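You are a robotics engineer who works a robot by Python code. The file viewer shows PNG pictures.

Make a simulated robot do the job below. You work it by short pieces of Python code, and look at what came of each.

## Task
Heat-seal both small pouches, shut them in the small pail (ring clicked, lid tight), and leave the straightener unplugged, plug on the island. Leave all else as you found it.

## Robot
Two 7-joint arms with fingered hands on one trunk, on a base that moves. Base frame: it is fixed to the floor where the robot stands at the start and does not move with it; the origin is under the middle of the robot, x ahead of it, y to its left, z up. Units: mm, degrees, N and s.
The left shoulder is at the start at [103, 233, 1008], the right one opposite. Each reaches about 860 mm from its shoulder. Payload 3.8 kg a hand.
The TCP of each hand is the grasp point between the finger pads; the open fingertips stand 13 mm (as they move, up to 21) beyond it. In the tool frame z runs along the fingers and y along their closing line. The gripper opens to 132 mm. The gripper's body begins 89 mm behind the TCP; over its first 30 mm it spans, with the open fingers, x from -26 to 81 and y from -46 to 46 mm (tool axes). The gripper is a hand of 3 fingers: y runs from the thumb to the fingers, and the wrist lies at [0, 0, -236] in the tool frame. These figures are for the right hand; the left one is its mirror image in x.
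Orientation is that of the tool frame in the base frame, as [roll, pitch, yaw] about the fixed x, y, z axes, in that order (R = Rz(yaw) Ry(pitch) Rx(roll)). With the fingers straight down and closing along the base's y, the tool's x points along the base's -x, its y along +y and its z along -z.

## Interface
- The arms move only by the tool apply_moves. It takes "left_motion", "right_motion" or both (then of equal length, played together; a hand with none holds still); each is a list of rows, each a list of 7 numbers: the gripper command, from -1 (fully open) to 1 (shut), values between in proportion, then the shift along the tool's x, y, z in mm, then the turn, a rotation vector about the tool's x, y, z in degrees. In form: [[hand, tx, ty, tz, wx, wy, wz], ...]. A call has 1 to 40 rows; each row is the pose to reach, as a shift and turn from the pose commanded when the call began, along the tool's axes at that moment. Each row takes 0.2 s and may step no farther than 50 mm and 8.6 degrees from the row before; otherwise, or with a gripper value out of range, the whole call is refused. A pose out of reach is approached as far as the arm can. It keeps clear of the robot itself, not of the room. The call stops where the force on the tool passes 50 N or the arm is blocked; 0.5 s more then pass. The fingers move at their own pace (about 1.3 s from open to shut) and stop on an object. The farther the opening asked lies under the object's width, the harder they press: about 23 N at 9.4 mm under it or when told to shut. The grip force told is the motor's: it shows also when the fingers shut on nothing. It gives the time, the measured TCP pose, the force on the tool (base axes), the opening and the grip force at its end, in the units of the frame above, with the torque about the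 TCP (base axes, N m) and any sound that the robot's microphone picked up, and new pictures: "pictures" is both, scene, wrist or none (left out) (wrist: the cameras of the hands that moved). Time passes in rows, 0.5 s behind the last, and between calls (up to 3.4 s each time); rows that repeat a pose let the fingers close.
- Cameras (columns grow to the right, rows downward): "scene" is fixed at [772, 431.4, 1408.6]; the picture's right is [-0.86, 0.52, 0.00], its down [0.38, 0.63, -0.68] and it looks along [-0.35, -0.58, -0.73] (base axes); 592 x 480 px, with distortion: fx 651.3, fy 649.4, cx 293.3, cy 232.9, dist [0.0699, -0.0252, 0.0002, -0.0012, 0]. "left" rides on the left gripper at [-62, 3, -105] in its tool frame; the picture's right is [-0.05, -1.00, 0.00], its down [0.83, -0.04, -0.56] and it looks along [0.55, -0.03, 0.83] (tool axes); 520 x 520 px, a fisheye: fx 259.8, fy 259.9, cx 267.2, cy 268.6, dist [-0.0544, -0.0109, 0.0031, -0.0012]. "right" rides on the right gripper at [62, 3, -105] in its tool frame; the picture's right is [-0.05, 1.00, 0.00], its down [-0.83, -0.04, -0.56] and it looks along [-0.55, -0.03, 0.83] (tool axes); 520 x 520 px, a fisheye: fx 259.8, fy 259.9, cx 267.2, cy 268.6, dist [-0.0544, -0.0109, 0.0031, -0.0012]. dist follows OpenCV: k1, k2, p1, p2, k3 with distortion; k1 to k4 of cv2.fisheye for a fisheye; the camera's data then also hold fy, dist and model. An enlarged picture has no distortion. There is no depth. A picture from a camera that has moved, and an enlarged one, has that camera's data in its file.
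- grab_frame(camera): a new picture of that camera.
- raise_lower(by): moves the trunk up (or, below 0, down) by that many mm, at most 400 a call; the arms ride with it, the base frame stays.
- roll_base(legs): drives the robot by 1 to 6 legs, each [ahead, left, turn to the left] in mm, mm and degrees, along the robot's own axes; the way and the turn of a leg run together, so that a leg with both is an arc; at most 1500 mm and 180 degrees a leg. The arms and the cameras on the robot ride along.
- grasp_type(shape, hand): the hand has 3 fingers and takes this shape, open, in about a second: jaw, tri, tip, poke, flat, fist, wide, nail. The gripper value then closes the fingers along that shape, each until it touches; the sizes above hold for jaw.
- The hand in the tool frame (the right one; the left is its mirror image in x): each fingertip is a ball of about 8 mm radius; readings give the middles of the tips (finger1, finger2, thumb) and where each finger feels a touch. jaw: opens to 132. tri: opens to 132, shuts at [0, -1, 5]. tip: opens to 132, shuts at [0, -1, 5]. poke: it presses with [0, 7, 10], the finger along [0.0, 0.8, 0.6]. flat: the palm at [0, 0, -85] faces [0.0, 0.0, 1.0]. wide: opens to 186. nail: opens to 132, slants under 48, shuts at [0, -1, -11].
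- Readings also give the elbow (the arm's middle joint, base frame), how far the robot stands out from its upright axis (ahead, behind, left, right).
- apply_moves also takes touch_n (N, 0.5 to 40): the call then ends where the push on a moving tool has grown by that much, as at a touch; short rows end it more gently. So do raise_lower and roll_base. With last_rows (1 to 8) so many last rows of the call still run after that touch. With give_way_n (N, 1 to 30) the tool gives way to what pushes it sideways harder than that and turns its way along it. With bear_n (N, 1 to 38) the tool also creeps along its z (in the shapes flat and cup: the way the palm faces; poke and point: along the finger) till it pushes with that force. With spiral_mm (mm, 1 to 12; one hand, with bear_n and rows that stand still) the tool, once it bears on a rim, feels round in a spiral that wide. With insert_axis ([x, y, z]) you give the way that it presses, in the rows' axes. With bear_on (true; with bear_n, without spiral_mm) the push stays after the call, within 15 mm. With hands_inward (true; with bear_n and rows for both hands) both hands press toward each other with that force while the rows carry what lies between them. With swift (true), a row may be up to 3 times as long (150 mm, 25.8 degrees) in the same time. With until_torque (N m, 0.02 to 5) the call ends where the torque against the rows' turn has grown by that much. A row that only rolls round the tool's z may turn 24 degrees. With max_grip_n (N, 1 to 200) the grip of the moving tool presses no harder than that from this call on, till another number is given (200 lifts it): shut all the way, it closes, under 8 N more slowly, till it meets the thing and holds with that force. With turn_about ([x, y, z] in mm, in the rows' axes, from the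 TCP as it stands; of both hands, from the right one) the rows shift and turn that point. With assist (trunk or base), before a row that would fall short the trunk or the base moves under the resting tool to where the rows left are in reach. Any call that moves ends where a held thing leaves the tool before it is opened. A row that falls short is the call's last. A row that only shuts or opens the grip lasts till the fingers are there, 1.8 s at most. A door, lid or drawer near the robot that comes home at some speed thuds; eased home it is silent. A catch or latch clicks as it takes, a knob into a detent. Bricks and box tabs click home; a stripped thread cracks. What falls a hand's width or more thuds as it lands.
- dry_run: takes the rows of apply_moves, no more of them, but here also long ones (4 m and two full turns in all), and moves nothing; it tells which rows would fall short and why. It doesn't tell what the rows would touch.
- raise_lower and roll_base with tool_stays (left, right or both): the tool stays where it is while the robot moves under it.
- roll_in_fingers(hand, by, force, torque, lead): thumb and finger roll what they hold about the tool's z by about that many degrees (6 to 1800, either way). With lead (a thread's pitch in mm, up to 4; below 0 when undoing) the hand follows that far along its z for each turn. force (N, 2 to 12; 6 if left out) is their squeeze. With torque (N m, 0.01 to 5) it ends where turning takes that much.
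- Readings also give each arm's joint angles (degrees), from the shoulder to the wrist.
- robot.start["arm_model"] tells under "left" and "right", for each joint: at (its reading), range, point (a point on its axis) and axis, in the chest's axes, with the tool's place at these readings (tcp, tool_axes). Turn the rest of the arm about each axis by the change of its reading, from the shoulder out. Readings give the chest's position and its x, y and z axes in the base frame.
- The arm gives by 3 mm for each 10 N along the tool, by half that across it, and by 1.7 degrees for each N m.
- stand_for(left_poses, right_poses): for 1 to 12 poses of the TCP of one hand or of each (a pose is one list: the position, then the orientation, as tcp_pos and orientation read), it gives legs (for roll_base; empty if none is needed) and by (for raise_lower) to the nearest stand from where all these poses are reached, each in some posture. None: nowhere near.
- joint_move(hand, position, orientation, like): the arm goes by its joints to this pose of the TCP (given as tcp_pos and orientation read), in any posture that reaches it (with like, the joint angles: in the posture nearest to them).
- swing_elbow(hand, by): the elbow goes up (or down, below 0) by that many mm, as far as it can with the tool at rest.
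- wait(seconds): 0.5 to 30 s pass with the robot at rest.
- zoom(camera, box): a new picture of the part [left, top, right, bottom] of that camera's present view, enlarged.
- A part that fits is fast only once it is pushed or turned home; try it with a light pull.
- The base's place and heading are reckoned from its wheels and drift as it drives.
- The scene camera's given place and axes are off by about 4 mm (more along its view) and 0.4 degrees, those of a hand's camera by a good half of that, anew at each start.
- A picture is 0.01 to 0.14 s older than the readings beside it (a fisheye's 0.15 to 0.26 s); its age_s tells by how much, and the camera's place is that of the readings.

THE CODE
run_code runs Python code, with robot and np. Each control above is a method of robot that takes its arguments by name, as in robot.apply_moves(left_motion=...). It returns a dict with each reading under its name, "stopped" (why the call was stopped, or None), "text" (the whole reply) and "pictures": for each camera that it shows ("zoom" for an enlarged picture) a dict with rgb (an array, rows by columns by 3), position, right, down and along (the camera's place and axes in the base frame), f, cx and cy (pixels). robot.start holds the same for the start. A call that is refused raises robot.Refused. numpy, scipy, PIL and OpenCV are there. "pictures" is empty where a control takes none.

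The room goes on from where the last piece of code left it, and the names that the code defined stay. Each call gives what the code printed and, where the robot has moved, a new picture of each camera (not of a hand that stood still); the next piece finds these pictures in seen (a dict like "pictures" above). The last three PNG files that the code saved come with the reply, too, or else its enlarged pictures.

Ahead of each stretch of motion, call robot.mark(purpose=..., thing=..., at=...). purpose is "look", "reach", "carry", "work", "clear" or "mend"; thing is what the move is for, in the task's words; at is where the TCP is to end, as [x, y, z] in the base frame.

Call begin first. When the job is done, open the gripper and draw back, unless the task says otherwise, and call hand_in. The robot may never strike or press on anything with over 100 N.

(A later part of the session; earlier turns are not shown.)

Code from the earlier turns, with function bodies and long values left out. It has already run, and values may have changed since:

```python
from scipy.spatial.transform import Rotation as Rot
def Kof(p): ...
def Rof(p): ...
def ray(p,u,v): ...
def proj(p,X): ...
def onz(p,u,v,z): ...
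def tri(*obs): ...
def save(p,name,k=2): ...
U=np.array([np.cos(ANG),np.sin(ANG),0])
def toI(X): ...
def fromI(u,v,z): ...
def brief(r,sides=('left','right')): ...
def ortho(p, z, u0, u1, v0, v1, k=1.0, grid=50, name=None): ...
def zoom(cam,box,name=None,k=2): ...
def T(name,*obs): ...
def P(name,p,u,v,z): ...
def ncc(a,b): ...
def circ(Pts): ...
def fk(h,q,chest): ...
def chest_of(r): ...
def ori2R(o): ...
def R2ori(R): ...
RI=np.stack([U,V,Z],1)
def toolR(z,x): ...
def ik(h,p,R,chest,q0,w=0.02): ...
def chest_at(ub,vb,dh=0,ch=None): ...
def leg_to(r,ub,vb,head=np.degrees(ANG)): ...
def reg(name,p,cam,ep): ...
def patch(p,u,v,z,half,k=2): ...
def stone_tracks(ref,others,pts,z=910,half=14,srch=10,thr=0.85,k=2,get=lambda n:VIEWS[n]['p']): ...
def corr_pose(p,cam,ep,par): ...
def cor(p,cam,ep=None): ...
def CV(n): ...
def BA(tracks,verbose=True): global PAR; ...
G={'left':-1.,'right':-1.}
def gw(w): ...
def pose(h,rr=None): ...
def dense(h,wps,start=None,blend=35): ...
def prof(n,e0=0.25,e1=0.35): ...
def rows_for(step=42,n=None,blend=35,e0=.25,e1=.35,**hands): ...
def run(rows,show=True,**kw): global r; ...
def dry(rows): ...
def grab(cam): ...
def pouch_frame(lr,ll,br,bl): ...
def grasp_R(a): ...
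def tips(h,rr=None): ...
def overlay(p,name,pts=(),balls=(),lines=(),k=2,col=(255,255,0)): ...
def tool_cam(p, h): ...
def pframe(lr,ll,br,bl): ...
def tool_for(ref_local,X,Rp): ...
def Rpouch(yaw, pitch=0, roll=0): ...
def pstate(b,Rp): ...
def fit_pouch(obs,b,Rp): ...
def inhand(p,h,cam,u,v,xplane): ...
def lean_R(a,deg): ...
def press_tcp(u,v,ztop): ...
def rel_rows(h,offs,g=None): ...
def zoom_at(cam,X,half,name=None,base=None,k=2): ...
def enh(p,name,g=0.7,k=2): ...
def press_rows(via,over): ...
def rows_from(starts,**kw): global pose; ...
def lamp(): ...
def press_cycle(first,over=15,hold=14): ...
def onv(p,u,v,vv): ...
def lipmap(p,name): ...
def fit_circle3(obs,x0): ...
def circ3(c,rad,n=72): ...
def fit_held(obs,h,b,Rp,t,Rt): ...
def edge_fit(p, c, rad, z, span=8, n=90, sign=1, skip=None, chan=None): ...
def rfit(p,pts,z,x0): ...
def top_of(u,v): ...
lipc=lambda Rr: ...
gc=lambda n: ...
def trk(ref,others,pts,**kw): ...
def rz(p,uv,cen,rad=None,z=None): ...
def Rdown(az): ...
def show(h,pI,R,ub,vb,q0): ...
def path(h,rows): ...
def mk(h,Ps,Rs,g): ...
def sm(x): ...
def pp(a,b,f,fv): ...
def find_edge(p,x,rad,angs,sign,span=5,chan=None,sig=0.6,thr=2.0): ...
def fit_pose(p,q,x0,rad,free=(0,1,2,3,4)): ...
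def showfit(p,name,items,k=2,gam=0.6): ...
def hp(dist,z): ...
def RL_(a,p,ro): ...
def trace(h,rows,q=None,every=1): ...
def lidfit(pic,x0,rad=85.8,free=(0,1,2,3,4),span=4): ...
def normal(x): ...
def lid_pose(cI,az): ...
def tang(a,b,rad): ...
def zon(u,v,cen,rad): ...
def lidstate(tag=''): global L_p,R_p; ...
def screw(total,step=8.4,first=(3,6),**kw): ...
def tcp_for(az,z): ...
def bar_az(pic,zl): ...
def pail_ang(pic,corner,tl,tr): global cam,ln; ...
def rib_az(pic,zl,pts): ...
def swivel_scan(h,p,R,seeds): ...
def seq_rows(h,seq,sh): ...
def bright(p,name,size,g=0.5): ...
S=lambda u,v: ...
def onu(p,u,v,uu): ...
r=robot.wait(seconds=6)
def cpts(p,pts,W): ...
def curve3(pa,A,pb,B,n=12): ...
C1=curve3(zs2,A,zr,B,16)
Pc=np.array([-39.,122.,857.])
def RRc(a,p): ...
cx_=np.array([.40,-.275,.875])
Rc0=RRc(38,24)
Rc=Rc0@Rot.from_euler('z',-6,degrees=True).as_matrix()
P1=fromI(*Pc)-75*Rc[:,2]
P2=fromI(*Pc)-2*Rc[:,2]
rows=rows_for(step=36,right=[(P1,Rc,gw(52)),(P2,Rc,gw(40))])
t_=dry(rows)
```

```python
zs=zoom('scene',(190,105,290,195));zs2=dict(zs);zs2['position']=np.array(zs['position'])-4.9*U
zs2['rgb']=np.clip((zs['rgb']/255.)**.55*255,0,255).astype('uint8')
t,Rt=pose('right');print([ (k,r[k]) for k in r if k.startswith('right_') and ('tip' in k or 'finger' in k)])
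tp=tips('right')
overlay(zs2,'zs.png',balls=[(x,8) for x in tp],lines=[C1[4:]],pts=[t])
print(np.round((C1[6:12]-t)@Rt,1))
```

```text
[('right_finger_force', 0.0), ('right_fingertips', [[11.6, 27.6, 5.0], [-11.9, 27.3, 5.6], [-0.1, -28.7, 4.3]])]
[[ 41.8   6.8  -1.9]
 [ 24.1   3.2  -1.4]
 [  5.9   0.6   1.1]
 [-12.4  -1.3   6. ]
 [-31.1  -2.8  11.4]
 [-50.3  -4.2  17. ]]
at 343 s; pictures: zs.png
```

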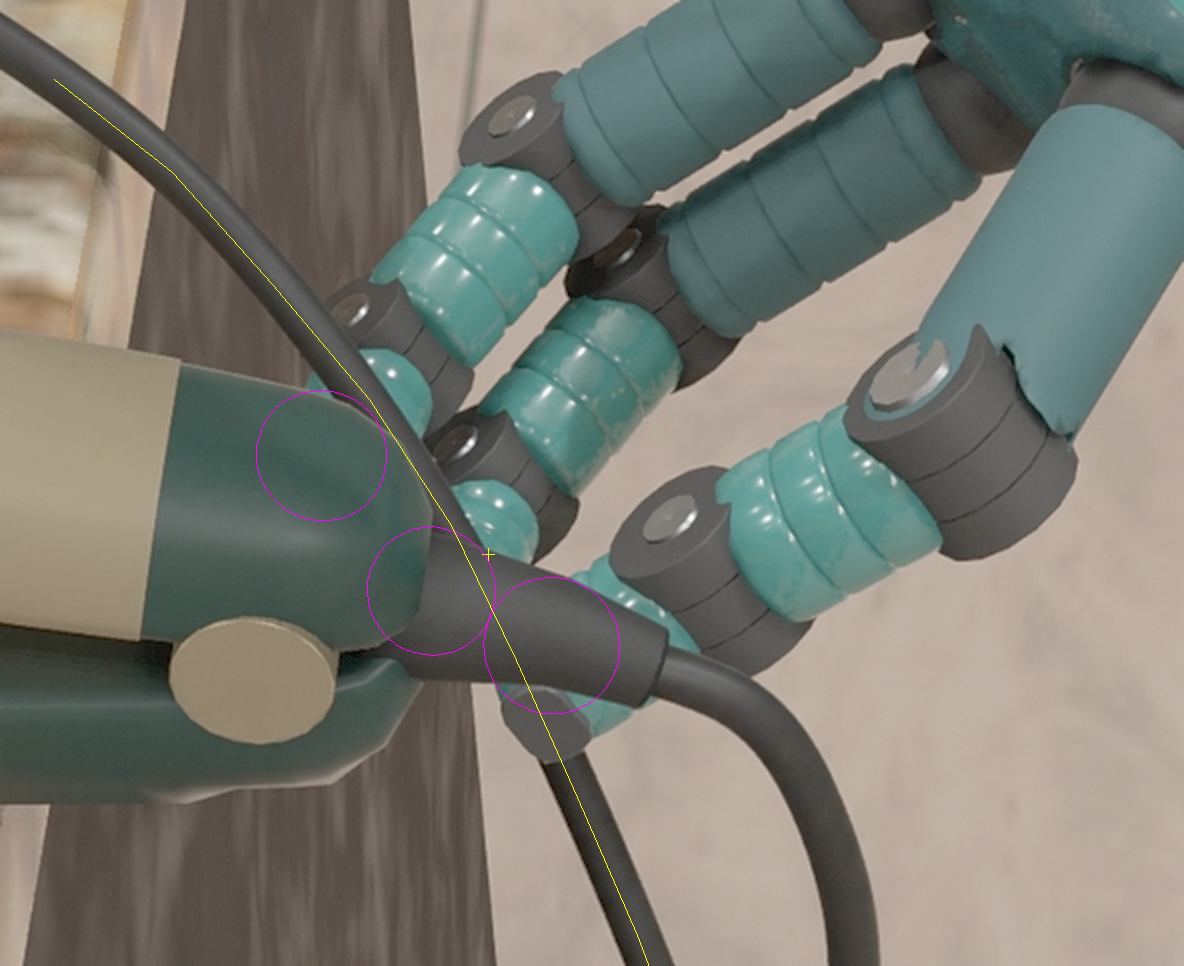

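```python
robot.mark(purpose='work',thing="straightener's cord",at=[float(x) for x in pose('right')[0]])
rows={'right_motion':[[gw(28),0,-0.8,0,0,3.5,1.7],[gw(16),0,-1.6,0,0,7,3.3],[1,0,-2.2,0,0,10,5]]+[[1,0,-2.2,0,0,10,5]]*5}
dry(rows)
run(rows,max_grip_n=8)
print(r['right_fingertips'],r['right_touch'])
for h in G: print(h,np.round(RI.T@np.array(r.get(h+'_mean force',[9,9,9])),2))
bright(grab('right'),'r.png',(1040,1040),.7)
```

```text
8 rows: every row is in reach
right fingertips at the last pose, as now bent (base frame): [[509.0, -192.0, 856.0], [504.0, -182.0, 834.0], [509.0, -136.0, 870.0]]
t 345.2 stopped None
right I [-42.1 122.2 858. ] pos [502.6, -162.6, 858.0] ori [-121.7, -60.5, -59.3] F [-0.3, -0.5, -0.3] T [0.02, -0.01, 0.03] w 0.0 gf 8.1 
   q [17.1, 28.8, -38.3, 112.2, -3.9, -29.0, 148.9] elbow [-434.6 -221.1  895.5]
base [101.5, 115.2, -31.1] chest [89.9, 125.5, 1181.6] trunk [-479.0, 2.0]
  > left_mean force: [-0.21, 0.19, -0.3]
  > left_touch: [[-9.6, 11.0, 5.4], [4.4, 14.8, 5.0], [-1.0, -9.5, 4.3]]
  > right_mean force: [0.17, 0.19, 0.17]
Traceback (most recent call last):
  File "code158", line 5, in <module>
    print(r['right_fingertips'],r['right_touch'])
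                                ~^^^^^^^^^^^^^^^
KeyError: 'right_touch'
at 345 s; pictures: scene, right
```

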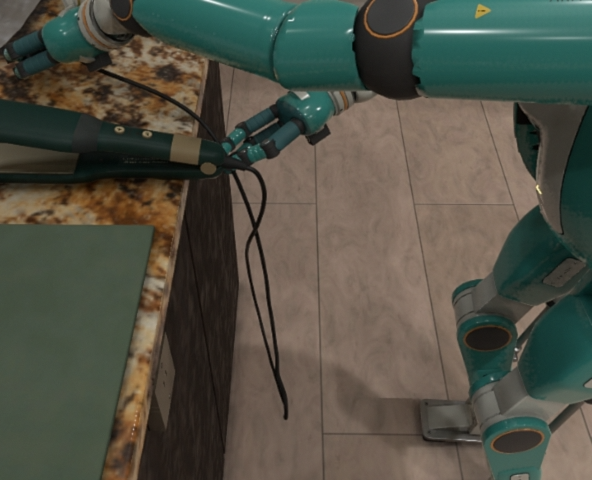

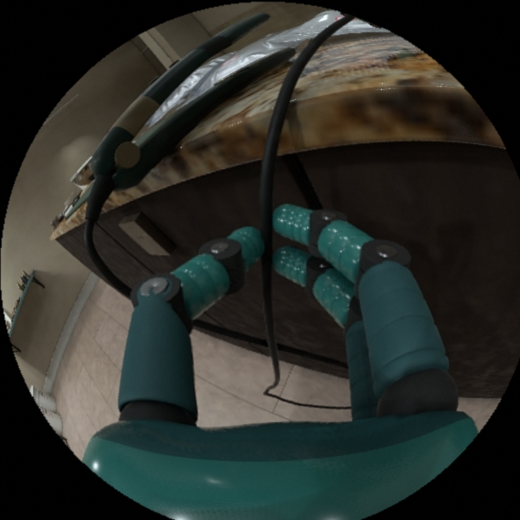

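```python
print(r['right_fingertips'])
z1=zoom('right',(215,185,325,295));bright(z1,'z1.png',(1040,1040),.55)
zs=zoom('scene',(200,115,290,185));zs2=dict(zs);zs2['position']=np.array(zs['position'])-4.9*U
zs2['rgb']=np.clip((zs['rgb']/255.)**.55*255,0,255).astype('uint8')
overlay(zs2,'zs.png',balls=[(x,8) for x in tips('right')],pts=[pose('right')[0]])
print(z1['f'],zs['f'])
```

```text
[[12.9, 7.2, 7.4], [-13.0, 5.4, 7.6], [1.0, -14.1, 5.7]]
1155.5 4292.6
at 345 s; pictures: z1.png, zs.png
```

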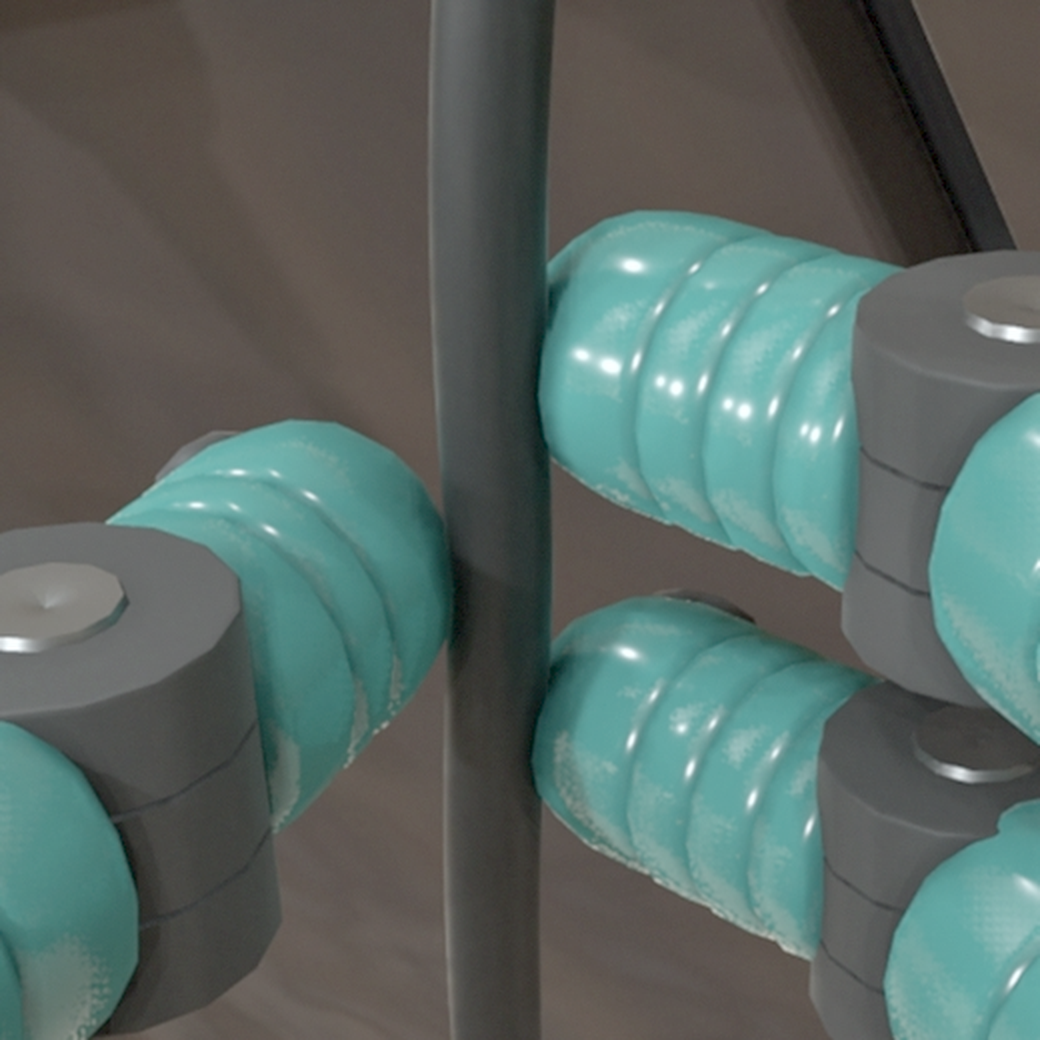

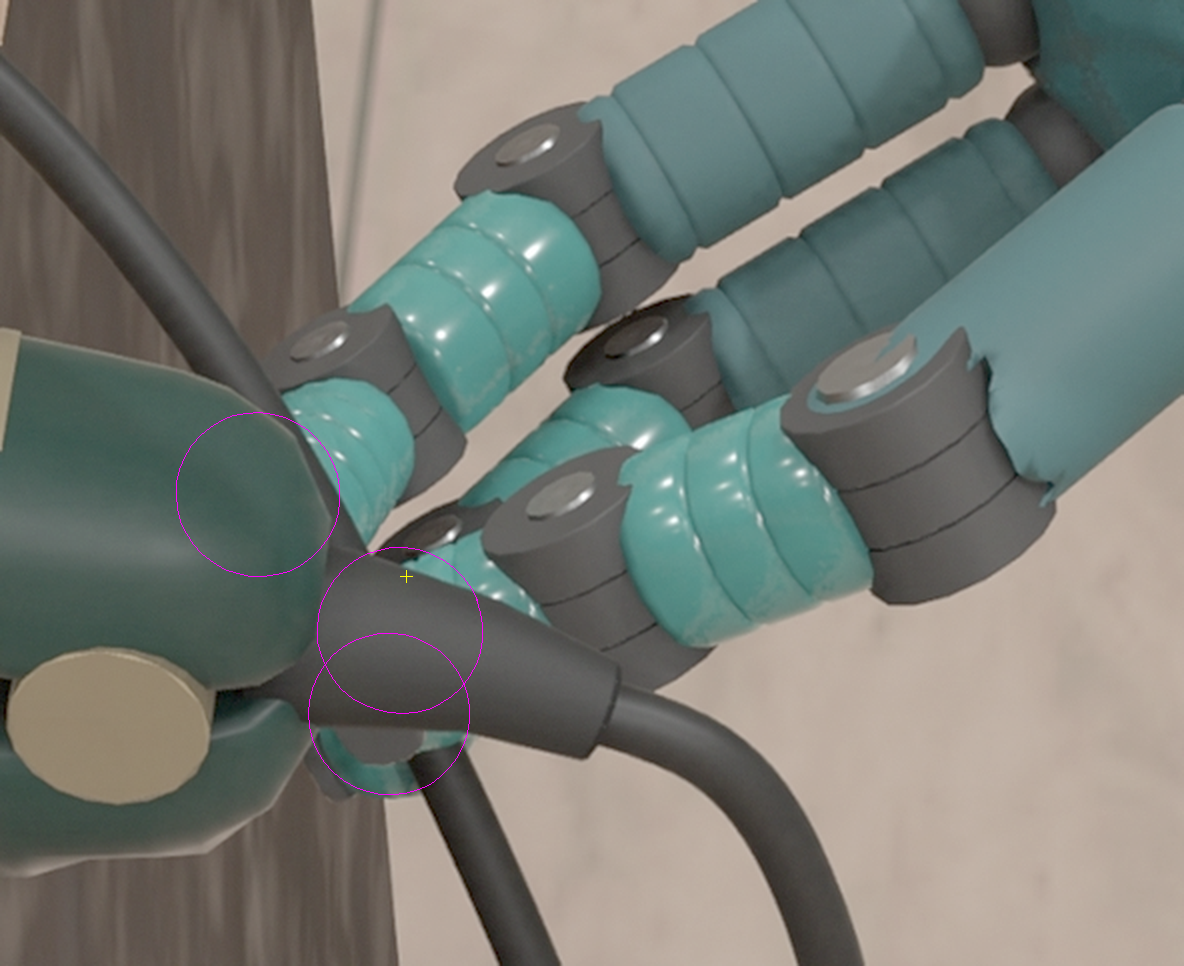

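```python
t,Rt=pose('right');up=RI@np.array([.5,-.25,.83])
robot.mark(purpose='work',thing="straightener's cord",at=[float(x) for x in t+10*up])
rows=rel_rows('right',[up*s for s in [4,8,10]+[10]*12])
run(rows)
def means():
    for h in G: print(h,np.round(RI.T@np.array(r.get(h+'_mean force',[9,9,9])),2),end=' | ')
    print()
means();print(r['right_fingertips'],r['left_fingertips'],r['left_width'])
bright(grab('right'),'r.png',(780,780),.7);bright(grab('left'),'l.png',(780,780),.7);save(grab('scene'),'s.png')
```

```text
t 348.4 stopped None
right I [-37.5 120.8 865.4] pos [505.8, -166.2, 865.4] ori [-121.7, -60.5, -59.3] F [-0.1, 1.1, 0.6] T [0.02, 0.03, -0.02] w 0.0 gf 7.5 
   q [18.3, 29.6, -38.1, 112.9, -2.4, -30.1, 148.8] elbow [-428.3 -225.2  898.5]
base [101.5, 115.2, -31.1] chest [90.0, 125.5, 1181.6] trunk [-479.0, 2.0]
  > left_mean force: [0.06, -0.09, -0.12]
  > left_touch: [[-10.2, 12.6, 5.9], [5.5, 12.8, 8.9], [-0.8, -10.2, 3.3]]
  > right_mean force: [-0.16, 0.26, -0.7]
left [ 0.1 -0.1 -0.1] | right [-0.3  0.1 -0.7] | 
[[11.5, 6.4, 5.5], [-11.7, 6.5, 6.9], [0.0, -11.5, 4.6]] [[-11.6, 18.5, 5.5], [12.5, 15.9, 5.0], [-1.0, -17.0, 4.0]] 16.9
at 350 s; pictures: scene, right, r.png, l.png, s.png
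```

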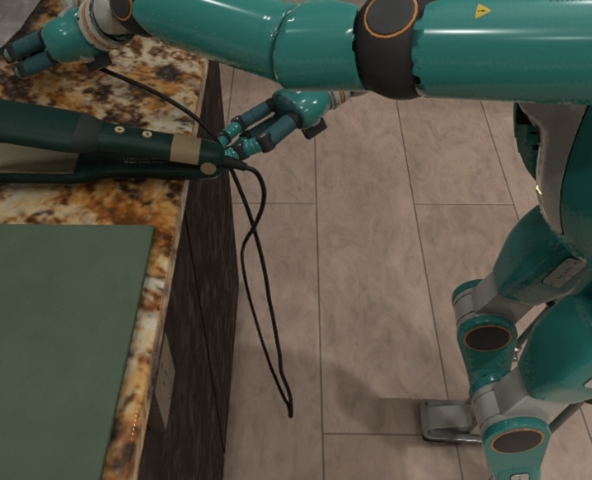

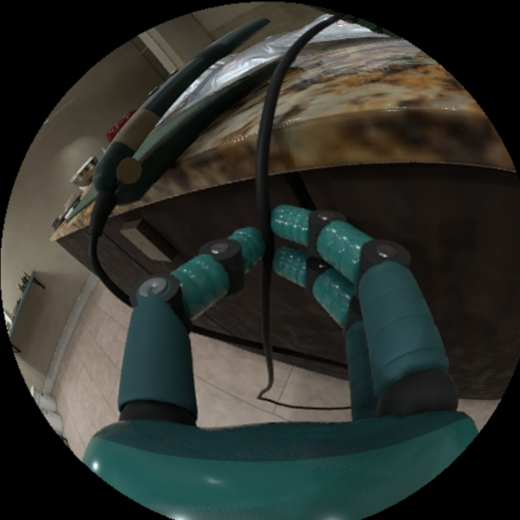

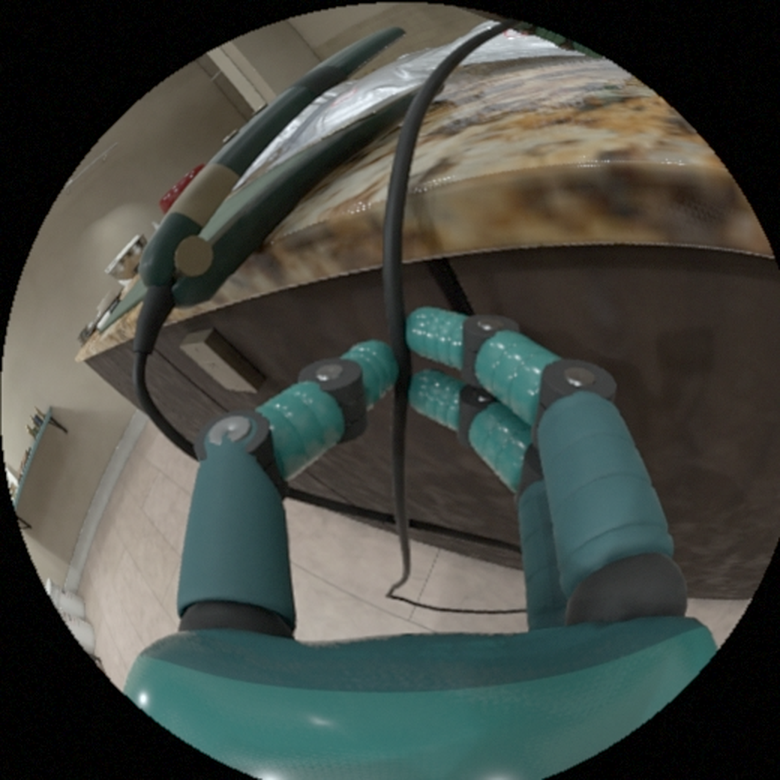

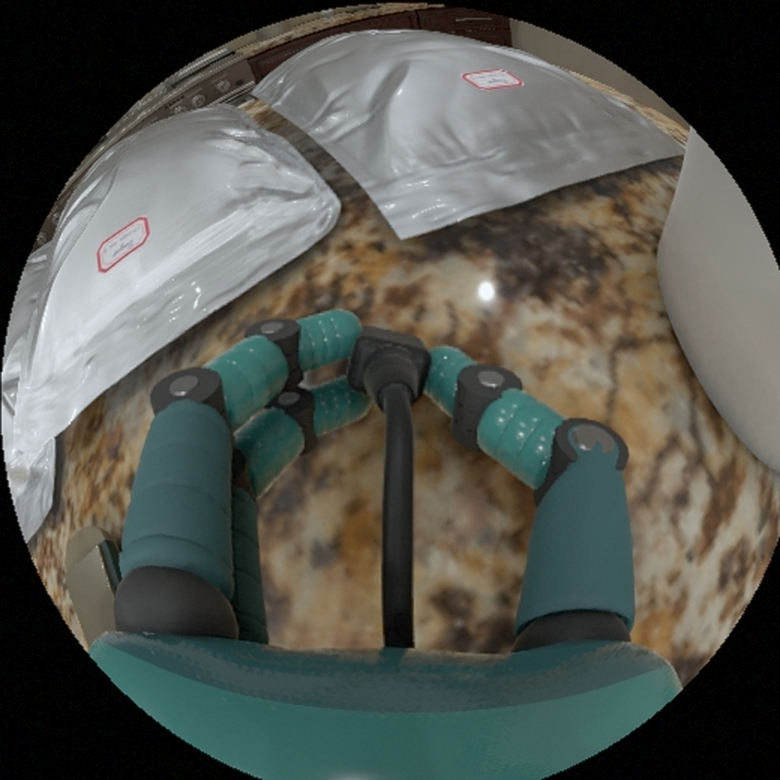

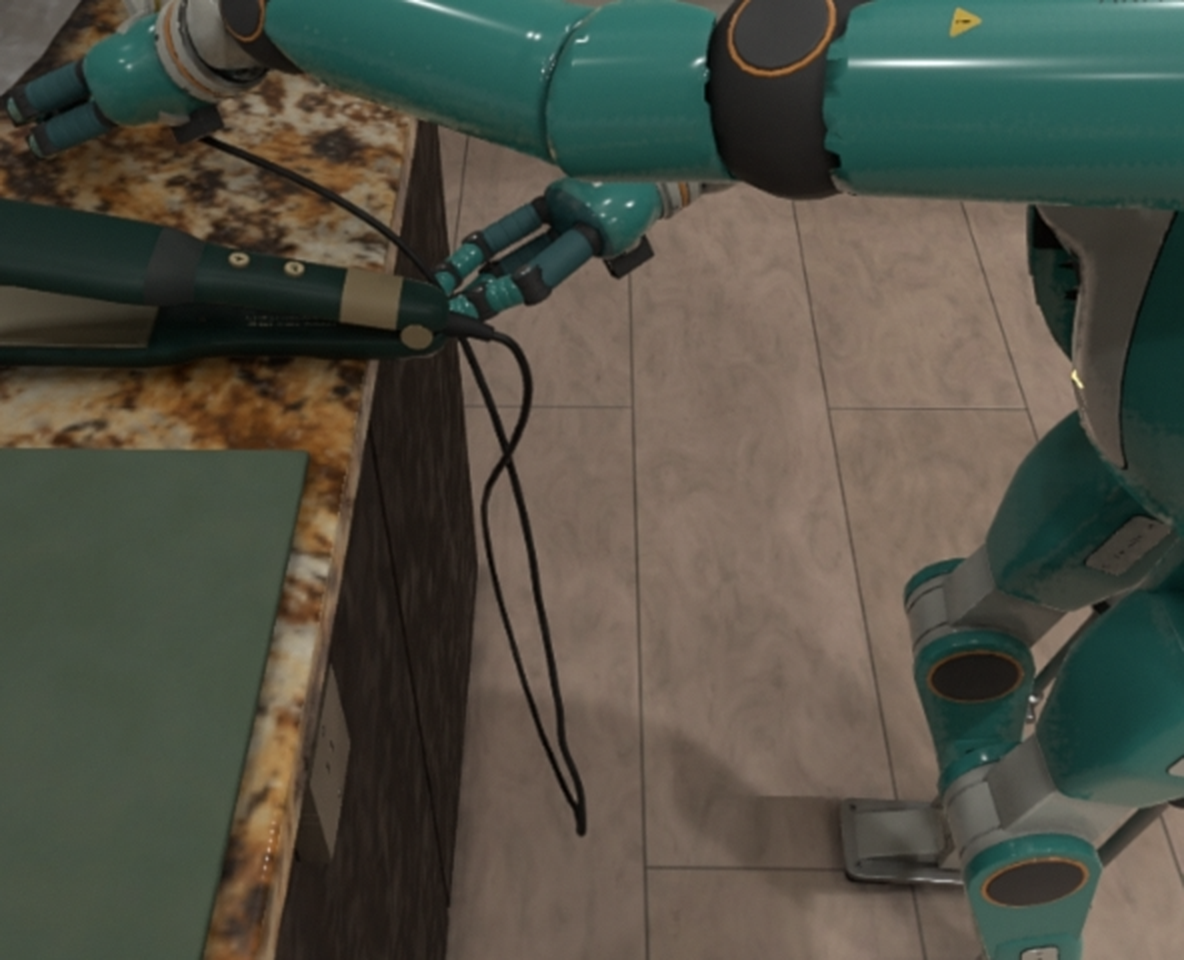

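```python
t,Rt=pose('left');Zv=np.array([0,0,1.])
Pd=t-6.5*Zv
robot.mark(purpose='carry',thing='plug',at=[float(x) for x in Pd])
rows={'left_motion':mk('left',[t-3*Zv,t-5.5*Zv,Pd],[Rt]*3,1.0)}
dry(rows);run(rows);means()
t2,Rt2=pose('left');Pu=t2+70*Zv-45*Rt2[:,2]
robot.mark(purpose='clear',thing='plug',at=[float(x) for x in Pu])
lm=[[gw(w),0,0,0,0,0,0] for w in (24,30,38,46,50,50,50)]
lm+=mk('left',[t2+6*Zv,t2+20*Zv-3*Rt2[:,2],t2+40*Zv-14*Rt2[:,2],t2+58*Zv-30*Rt2[:,2],Pu],[Rt2]*5,gw(56))
rows={'left_motion':lm};t_=dry(rows)
if 'every row' in t_:
    run(rows);print(r['right_fingertips'])
    bright(grab('right'),'r.png',(780,780),.7);pl=grab('left');bright(pl,'l.png',(1040,1040),.7);save(grab('scene'),'s.png')
```

```text
3 rows: every row is in reach
left fingertips at the last pose, as now bent (base frame): [[688.0, -383.0, 942.0], [684.0, -370.0, 922.0], [656.0, -389.0, 926.0]]
t 350.8 stopped None
left I [213.   23.2 932.7] pos [669.1, -379.7, 932.7] ori [158.1, 54.1, 95.7] F [0.3, 1.2, 3.3] T [-0.04, -0.02, 0.04] w 16.9 gf 13.9 
   q [85.8, -4.1, -48.1, 18.2, -140.0, 26.8, -85.1] elbow [-217.6  261.7 1116.2]
base [101.5, 115.2, -31.1] chest [89.7, 125.9, 1181.7] trunk [-479.0, 2.0]
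  > left_touch: [[-9.5, 12.8, 5.7], [5.1, 13.1, 7.9], [-1.3, -10.3, 3.2]]
left [ 3.  12.4  9. ] | right [ 3.  12.4  9. ] | 
12 rows: every row is in reach
left fingertips at the last pose, as now bent (base frame): [[668.0, -351.0, 1037.0], [663.0, -339.0, 1017.0], [637.0, -357.0, 1020.0]]
t 354.9 stopped None
left I [ 178.4   40.  1025.7] pos [648.3, -347.4, 1025.7] ori [158.3, 54.2, 95.8] F [0.2, -0.1, 0.5] T [-0.01, 0.01, -0.03] w 55.4 gf 0.1 
   q [81.2, 11.5, -47.5, 58.3, -148.6, 51.5, -70.2] elbow [-192.9  351.5 1108.1]
base [101.5, 115.2, -31.1] chest [90.0, 125.4, 1181.5] trunk [-479.0, 2.0]
[[11.5, 6.4, 5.5], [-11.7, 6.5, 6.9], [0.0, -11.5, 4.6]]
at 355 s; pictures: scene, left, r.png, l.png, s.png
```

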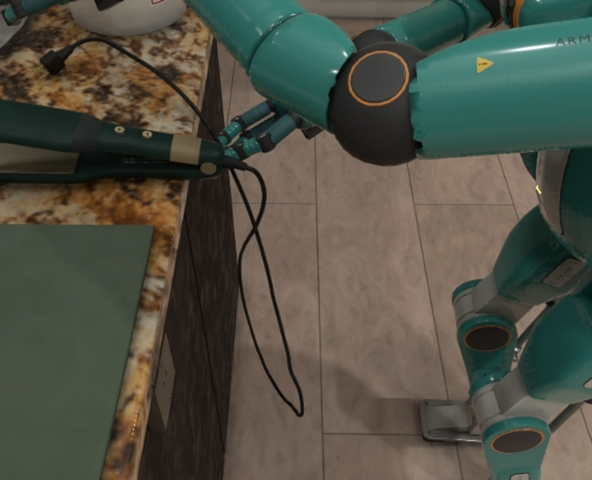

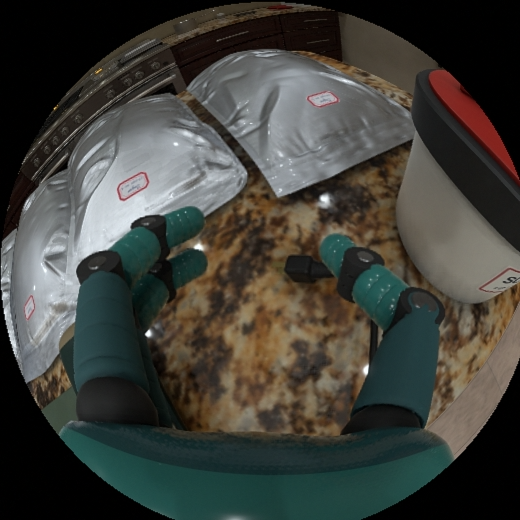

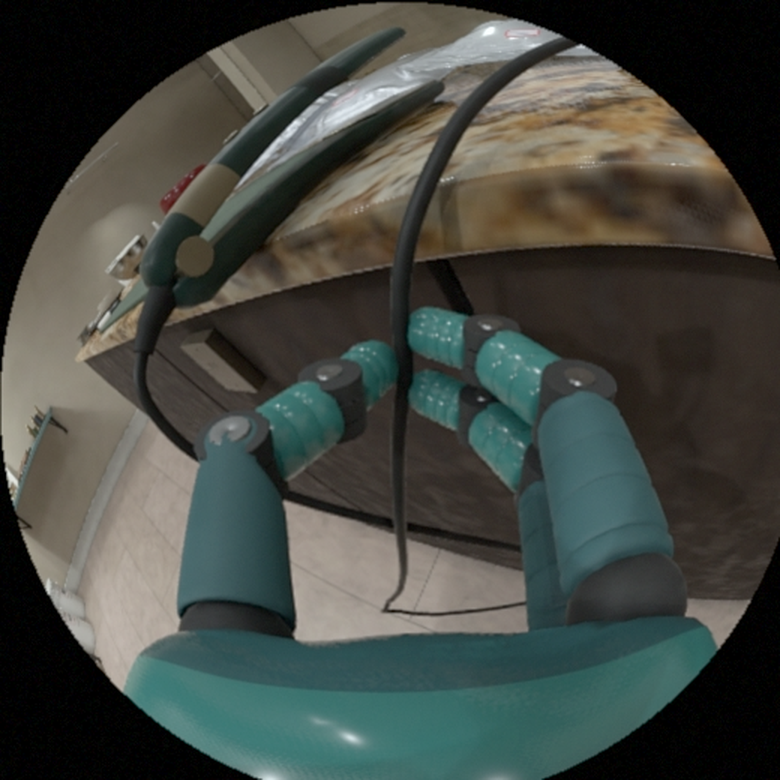

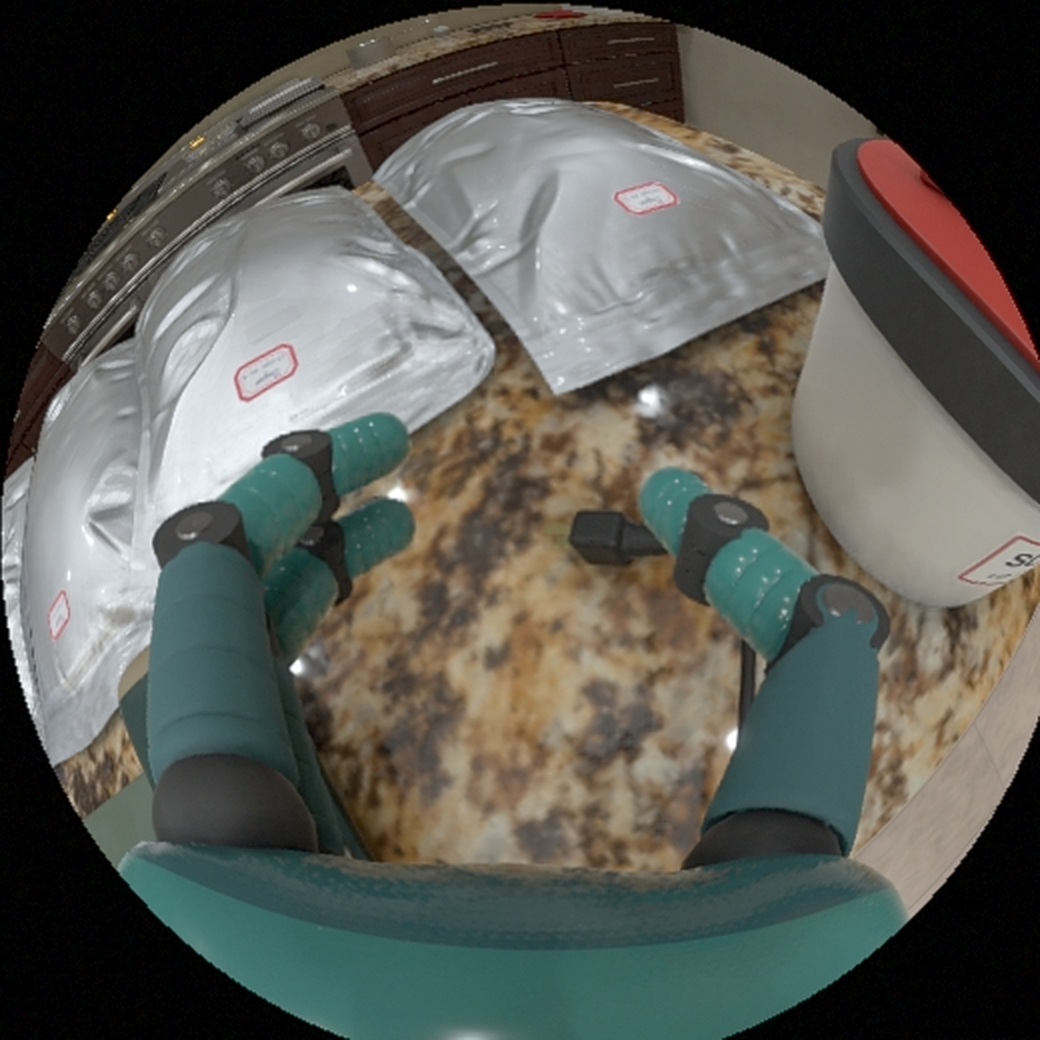

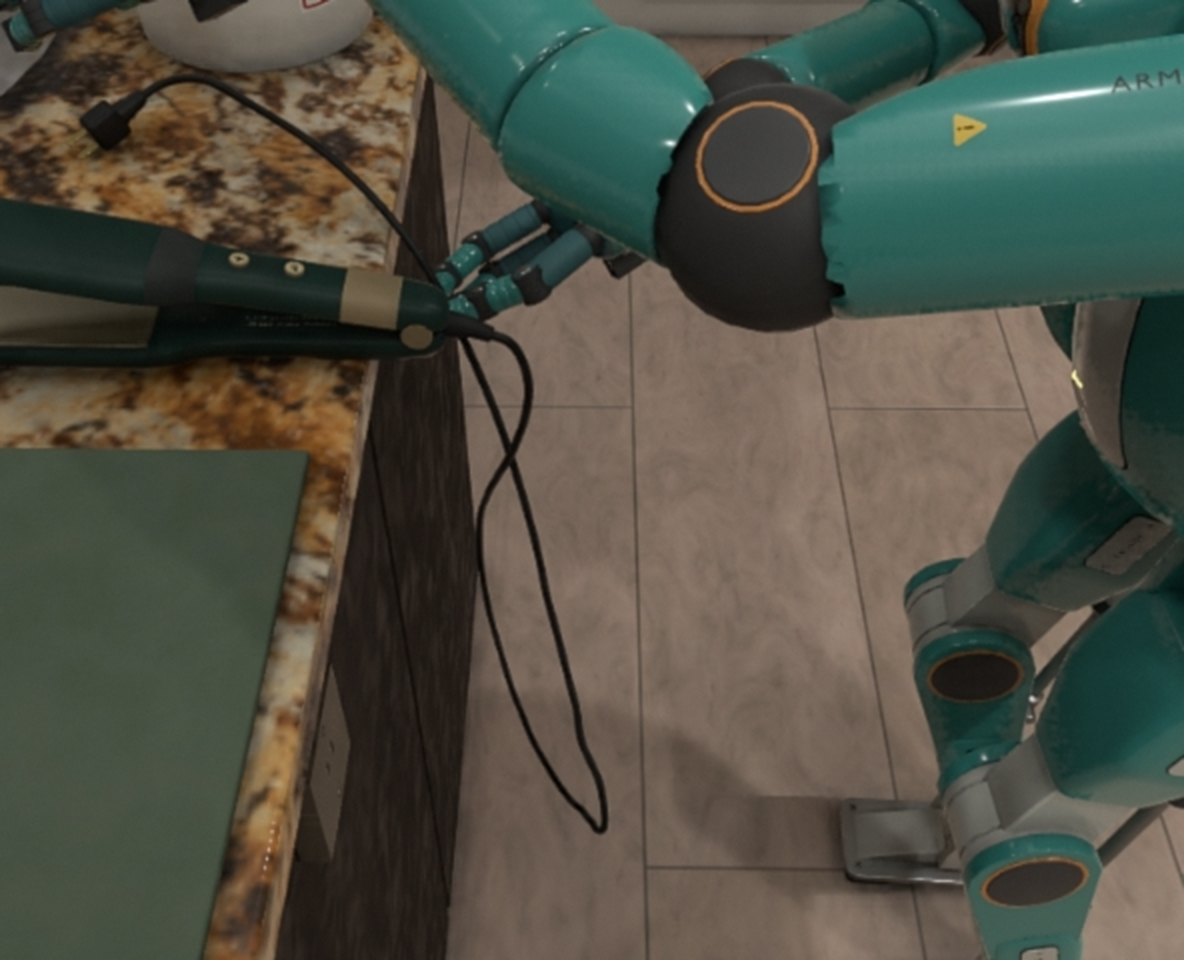

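```python
box=(20,20,230,150)
zA=zoom('scene',box,'zA.png')
t,Rt=pose('right');dn=-RI@np.array([.45,-.26,.85])
robot.mark(purpose='work',thing="straightener's cord",at=[float(x) for x in t+16*dn])
rows=rel_rows('right',[dn*s for s in [3,7,11,14,16]+[16]*10])
run(rows);means()
zB=zoom('scene',box,'zB.png');bright(grab('right'),'r.png',(780,780),.7)
```

```text
t 358.1 stopped None
right I [-42.7 124.8 853.6] pos [503.4, -160.0, 853.6] ori [-121.7, -60.5, -59.3] F [-0.2, 0.4, -1.5] T [0.02, 0.01, 0.0] w 0.0 gf 8.3 
   q [16.4, 27.9, -38.2, 111.7, -4.3, -28.4, 148.1] elbow [-441.1 -217.9  892.3]
base [101.5, 115.2, -31.1] chest [90.0, 125.5, 1181.5] trunk [-479.0, 2.0]
  > left_mean force: [-0.05, 0.05, 0.09]
  > right_mean force: [-0.01, 0.15, -0.45]
left [-0.1  0.   0.1] | right [-0.1  0.1 -0.5] |
at 358 s; pictures: scene, right, zA.png, zB.png, r.png
```

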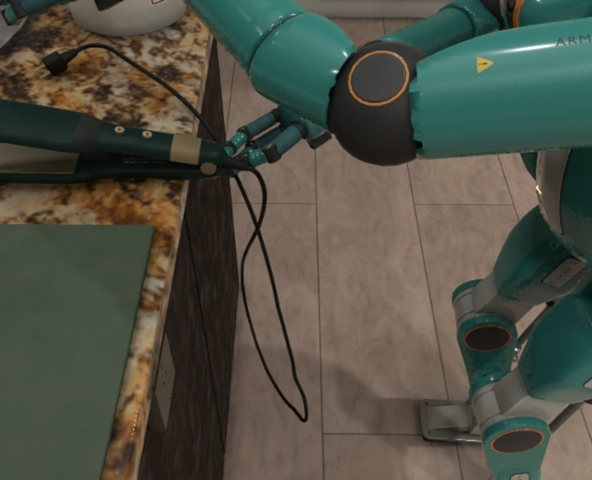

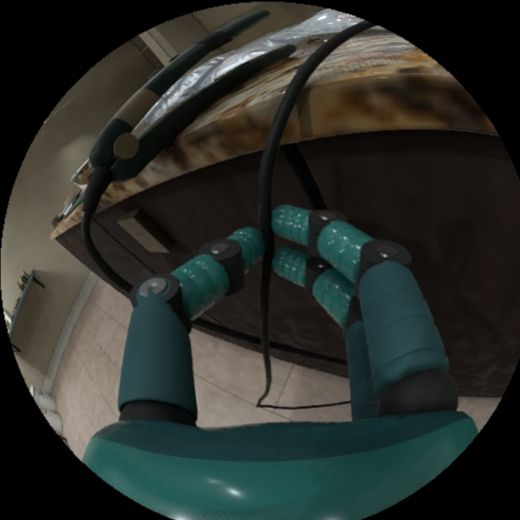

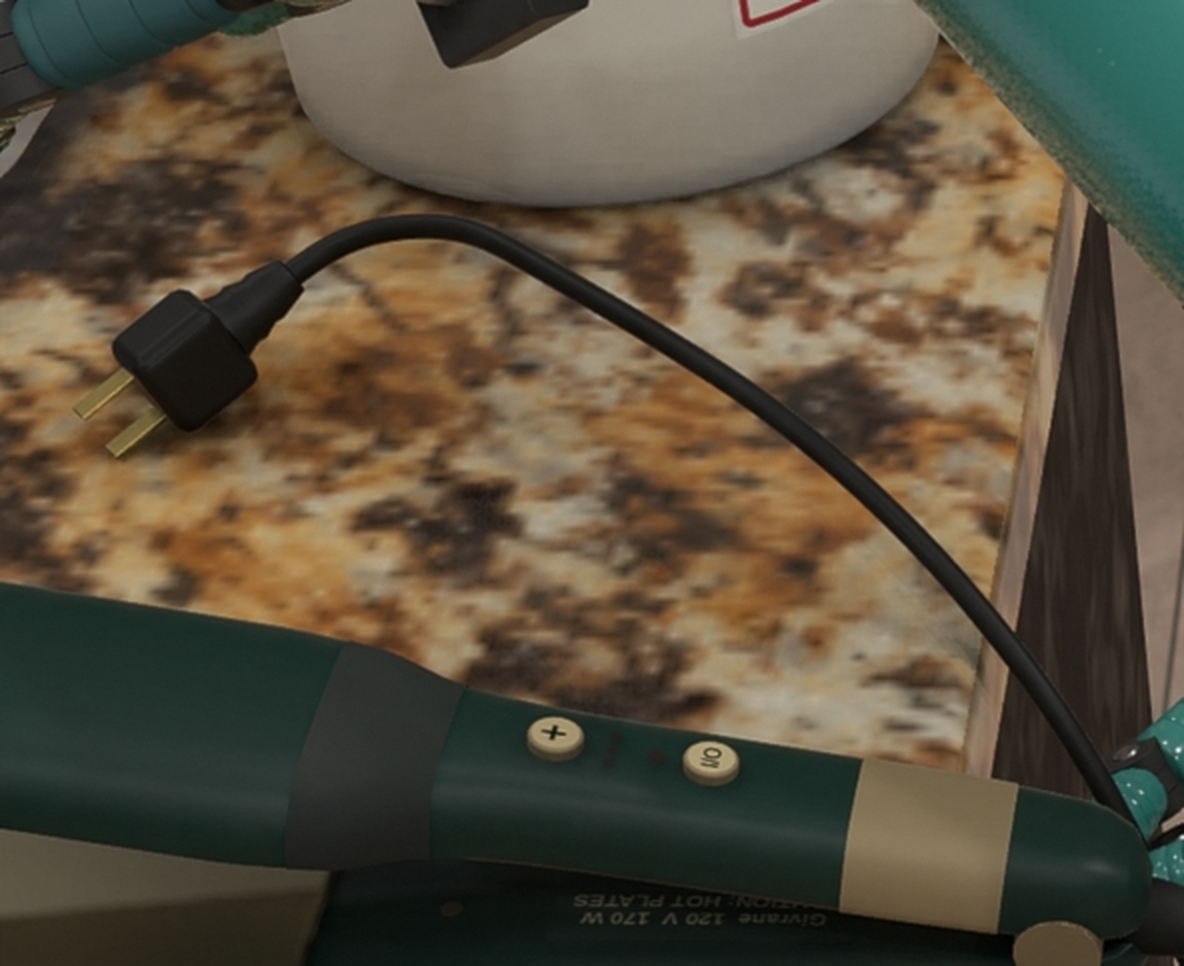

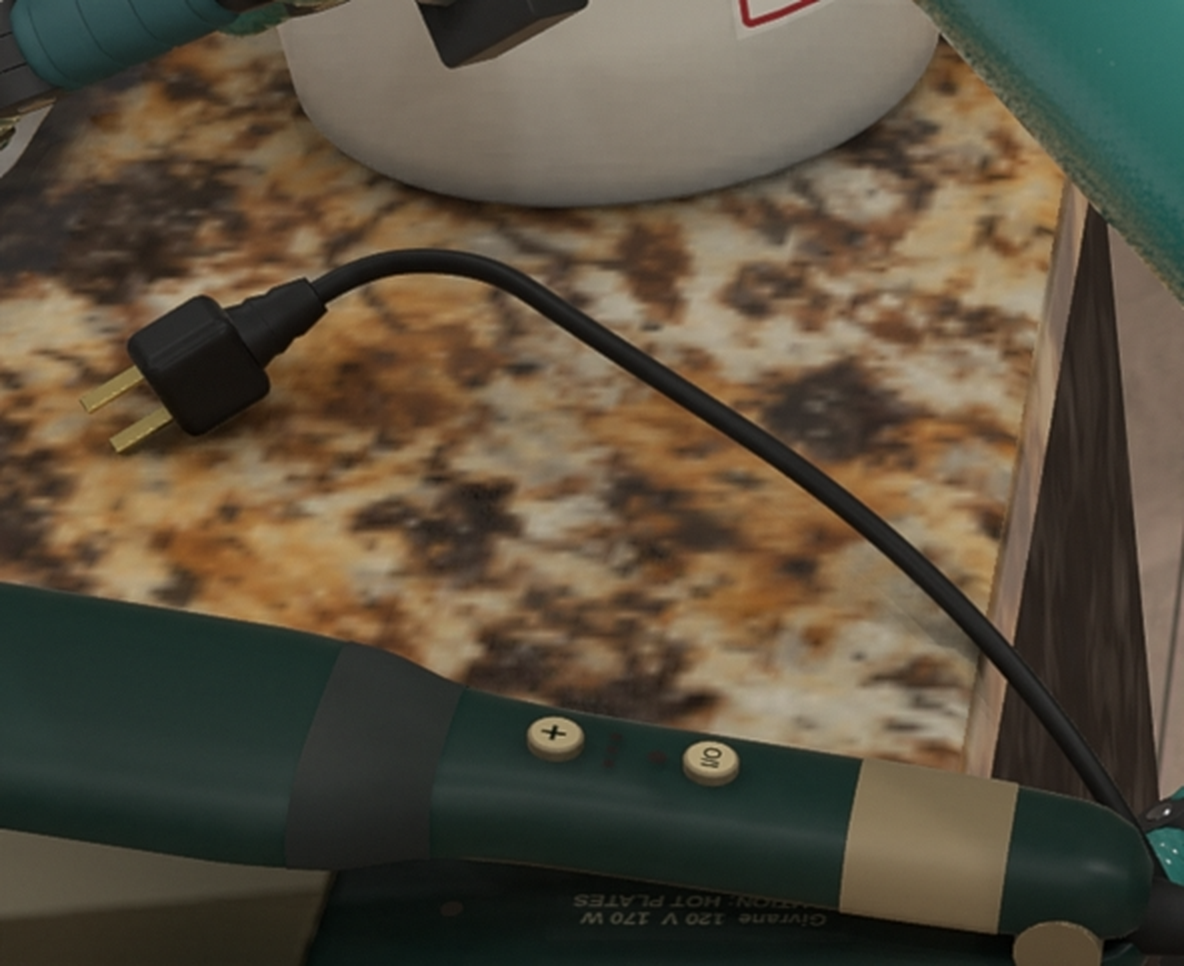

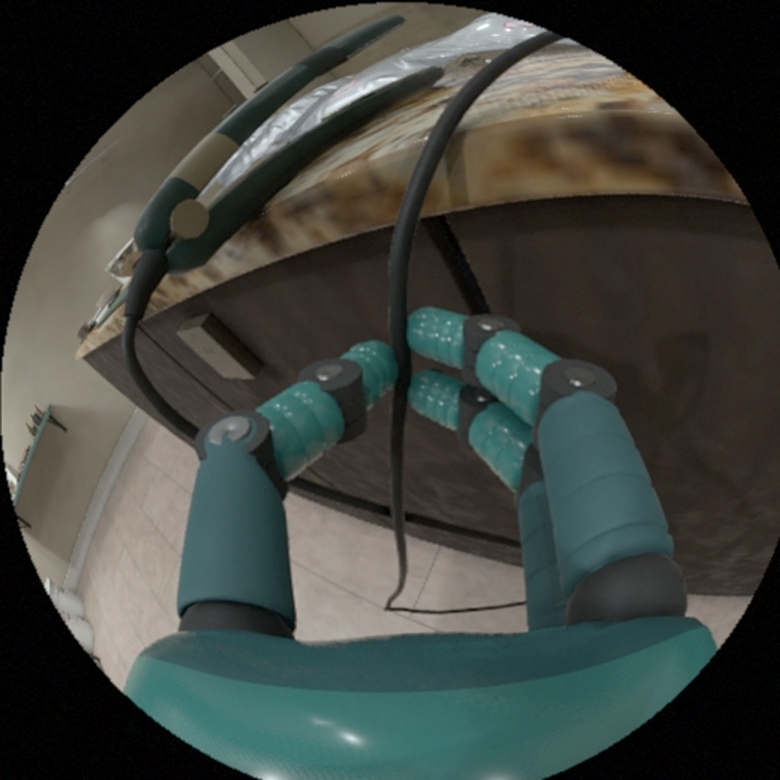

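```python
t,Rt=pose('right');dn=-RI@np.array([.30,-.22,.93])
robot.mark(purpose='work',thing="straightener's cord",at=[float(x) for x in t+22*dn])
rows=rel_rows('right',[dn*s for s in [3,7,11,15,19,22]+[22]*14])
run(rows);means();print(r['right_mean force'])
zC=zoom('scene',box,'zC.png');bright(grab('right'),'r.png',(780,780),.7)
```

```text
t 362.2 stopped None
right I [-50.  129.  832.6] pos [499.4, -152.7, 832.6] ori [-121.7, -60.5, -59.3] F [0.3, -0.6, -0.3] T [0.0, -0.07, 0.01] w 0.0 gf 8.2 
   q [14.2, 25.7, -38.2, 109.1, -6.5, -25.4, 147.2] elbow [-453.7 -207.1  887.3]
base [101.5, 115.2, -31.1] chest [90.0, 125.5, 1181.5] trunk [-479.0, 2.0]
  > left_mean force: [-0.25, -0.13, 0.04]
  > right_mean force: [-0.14, 0.12, -0.22]
left [-0.1 -0.2  0. ] | right [-0.2  0.  -0.2] | 
[-0.14, 0.12, -0.22]
at 362 s; pictures: scene, right, zC.png, r.png
```

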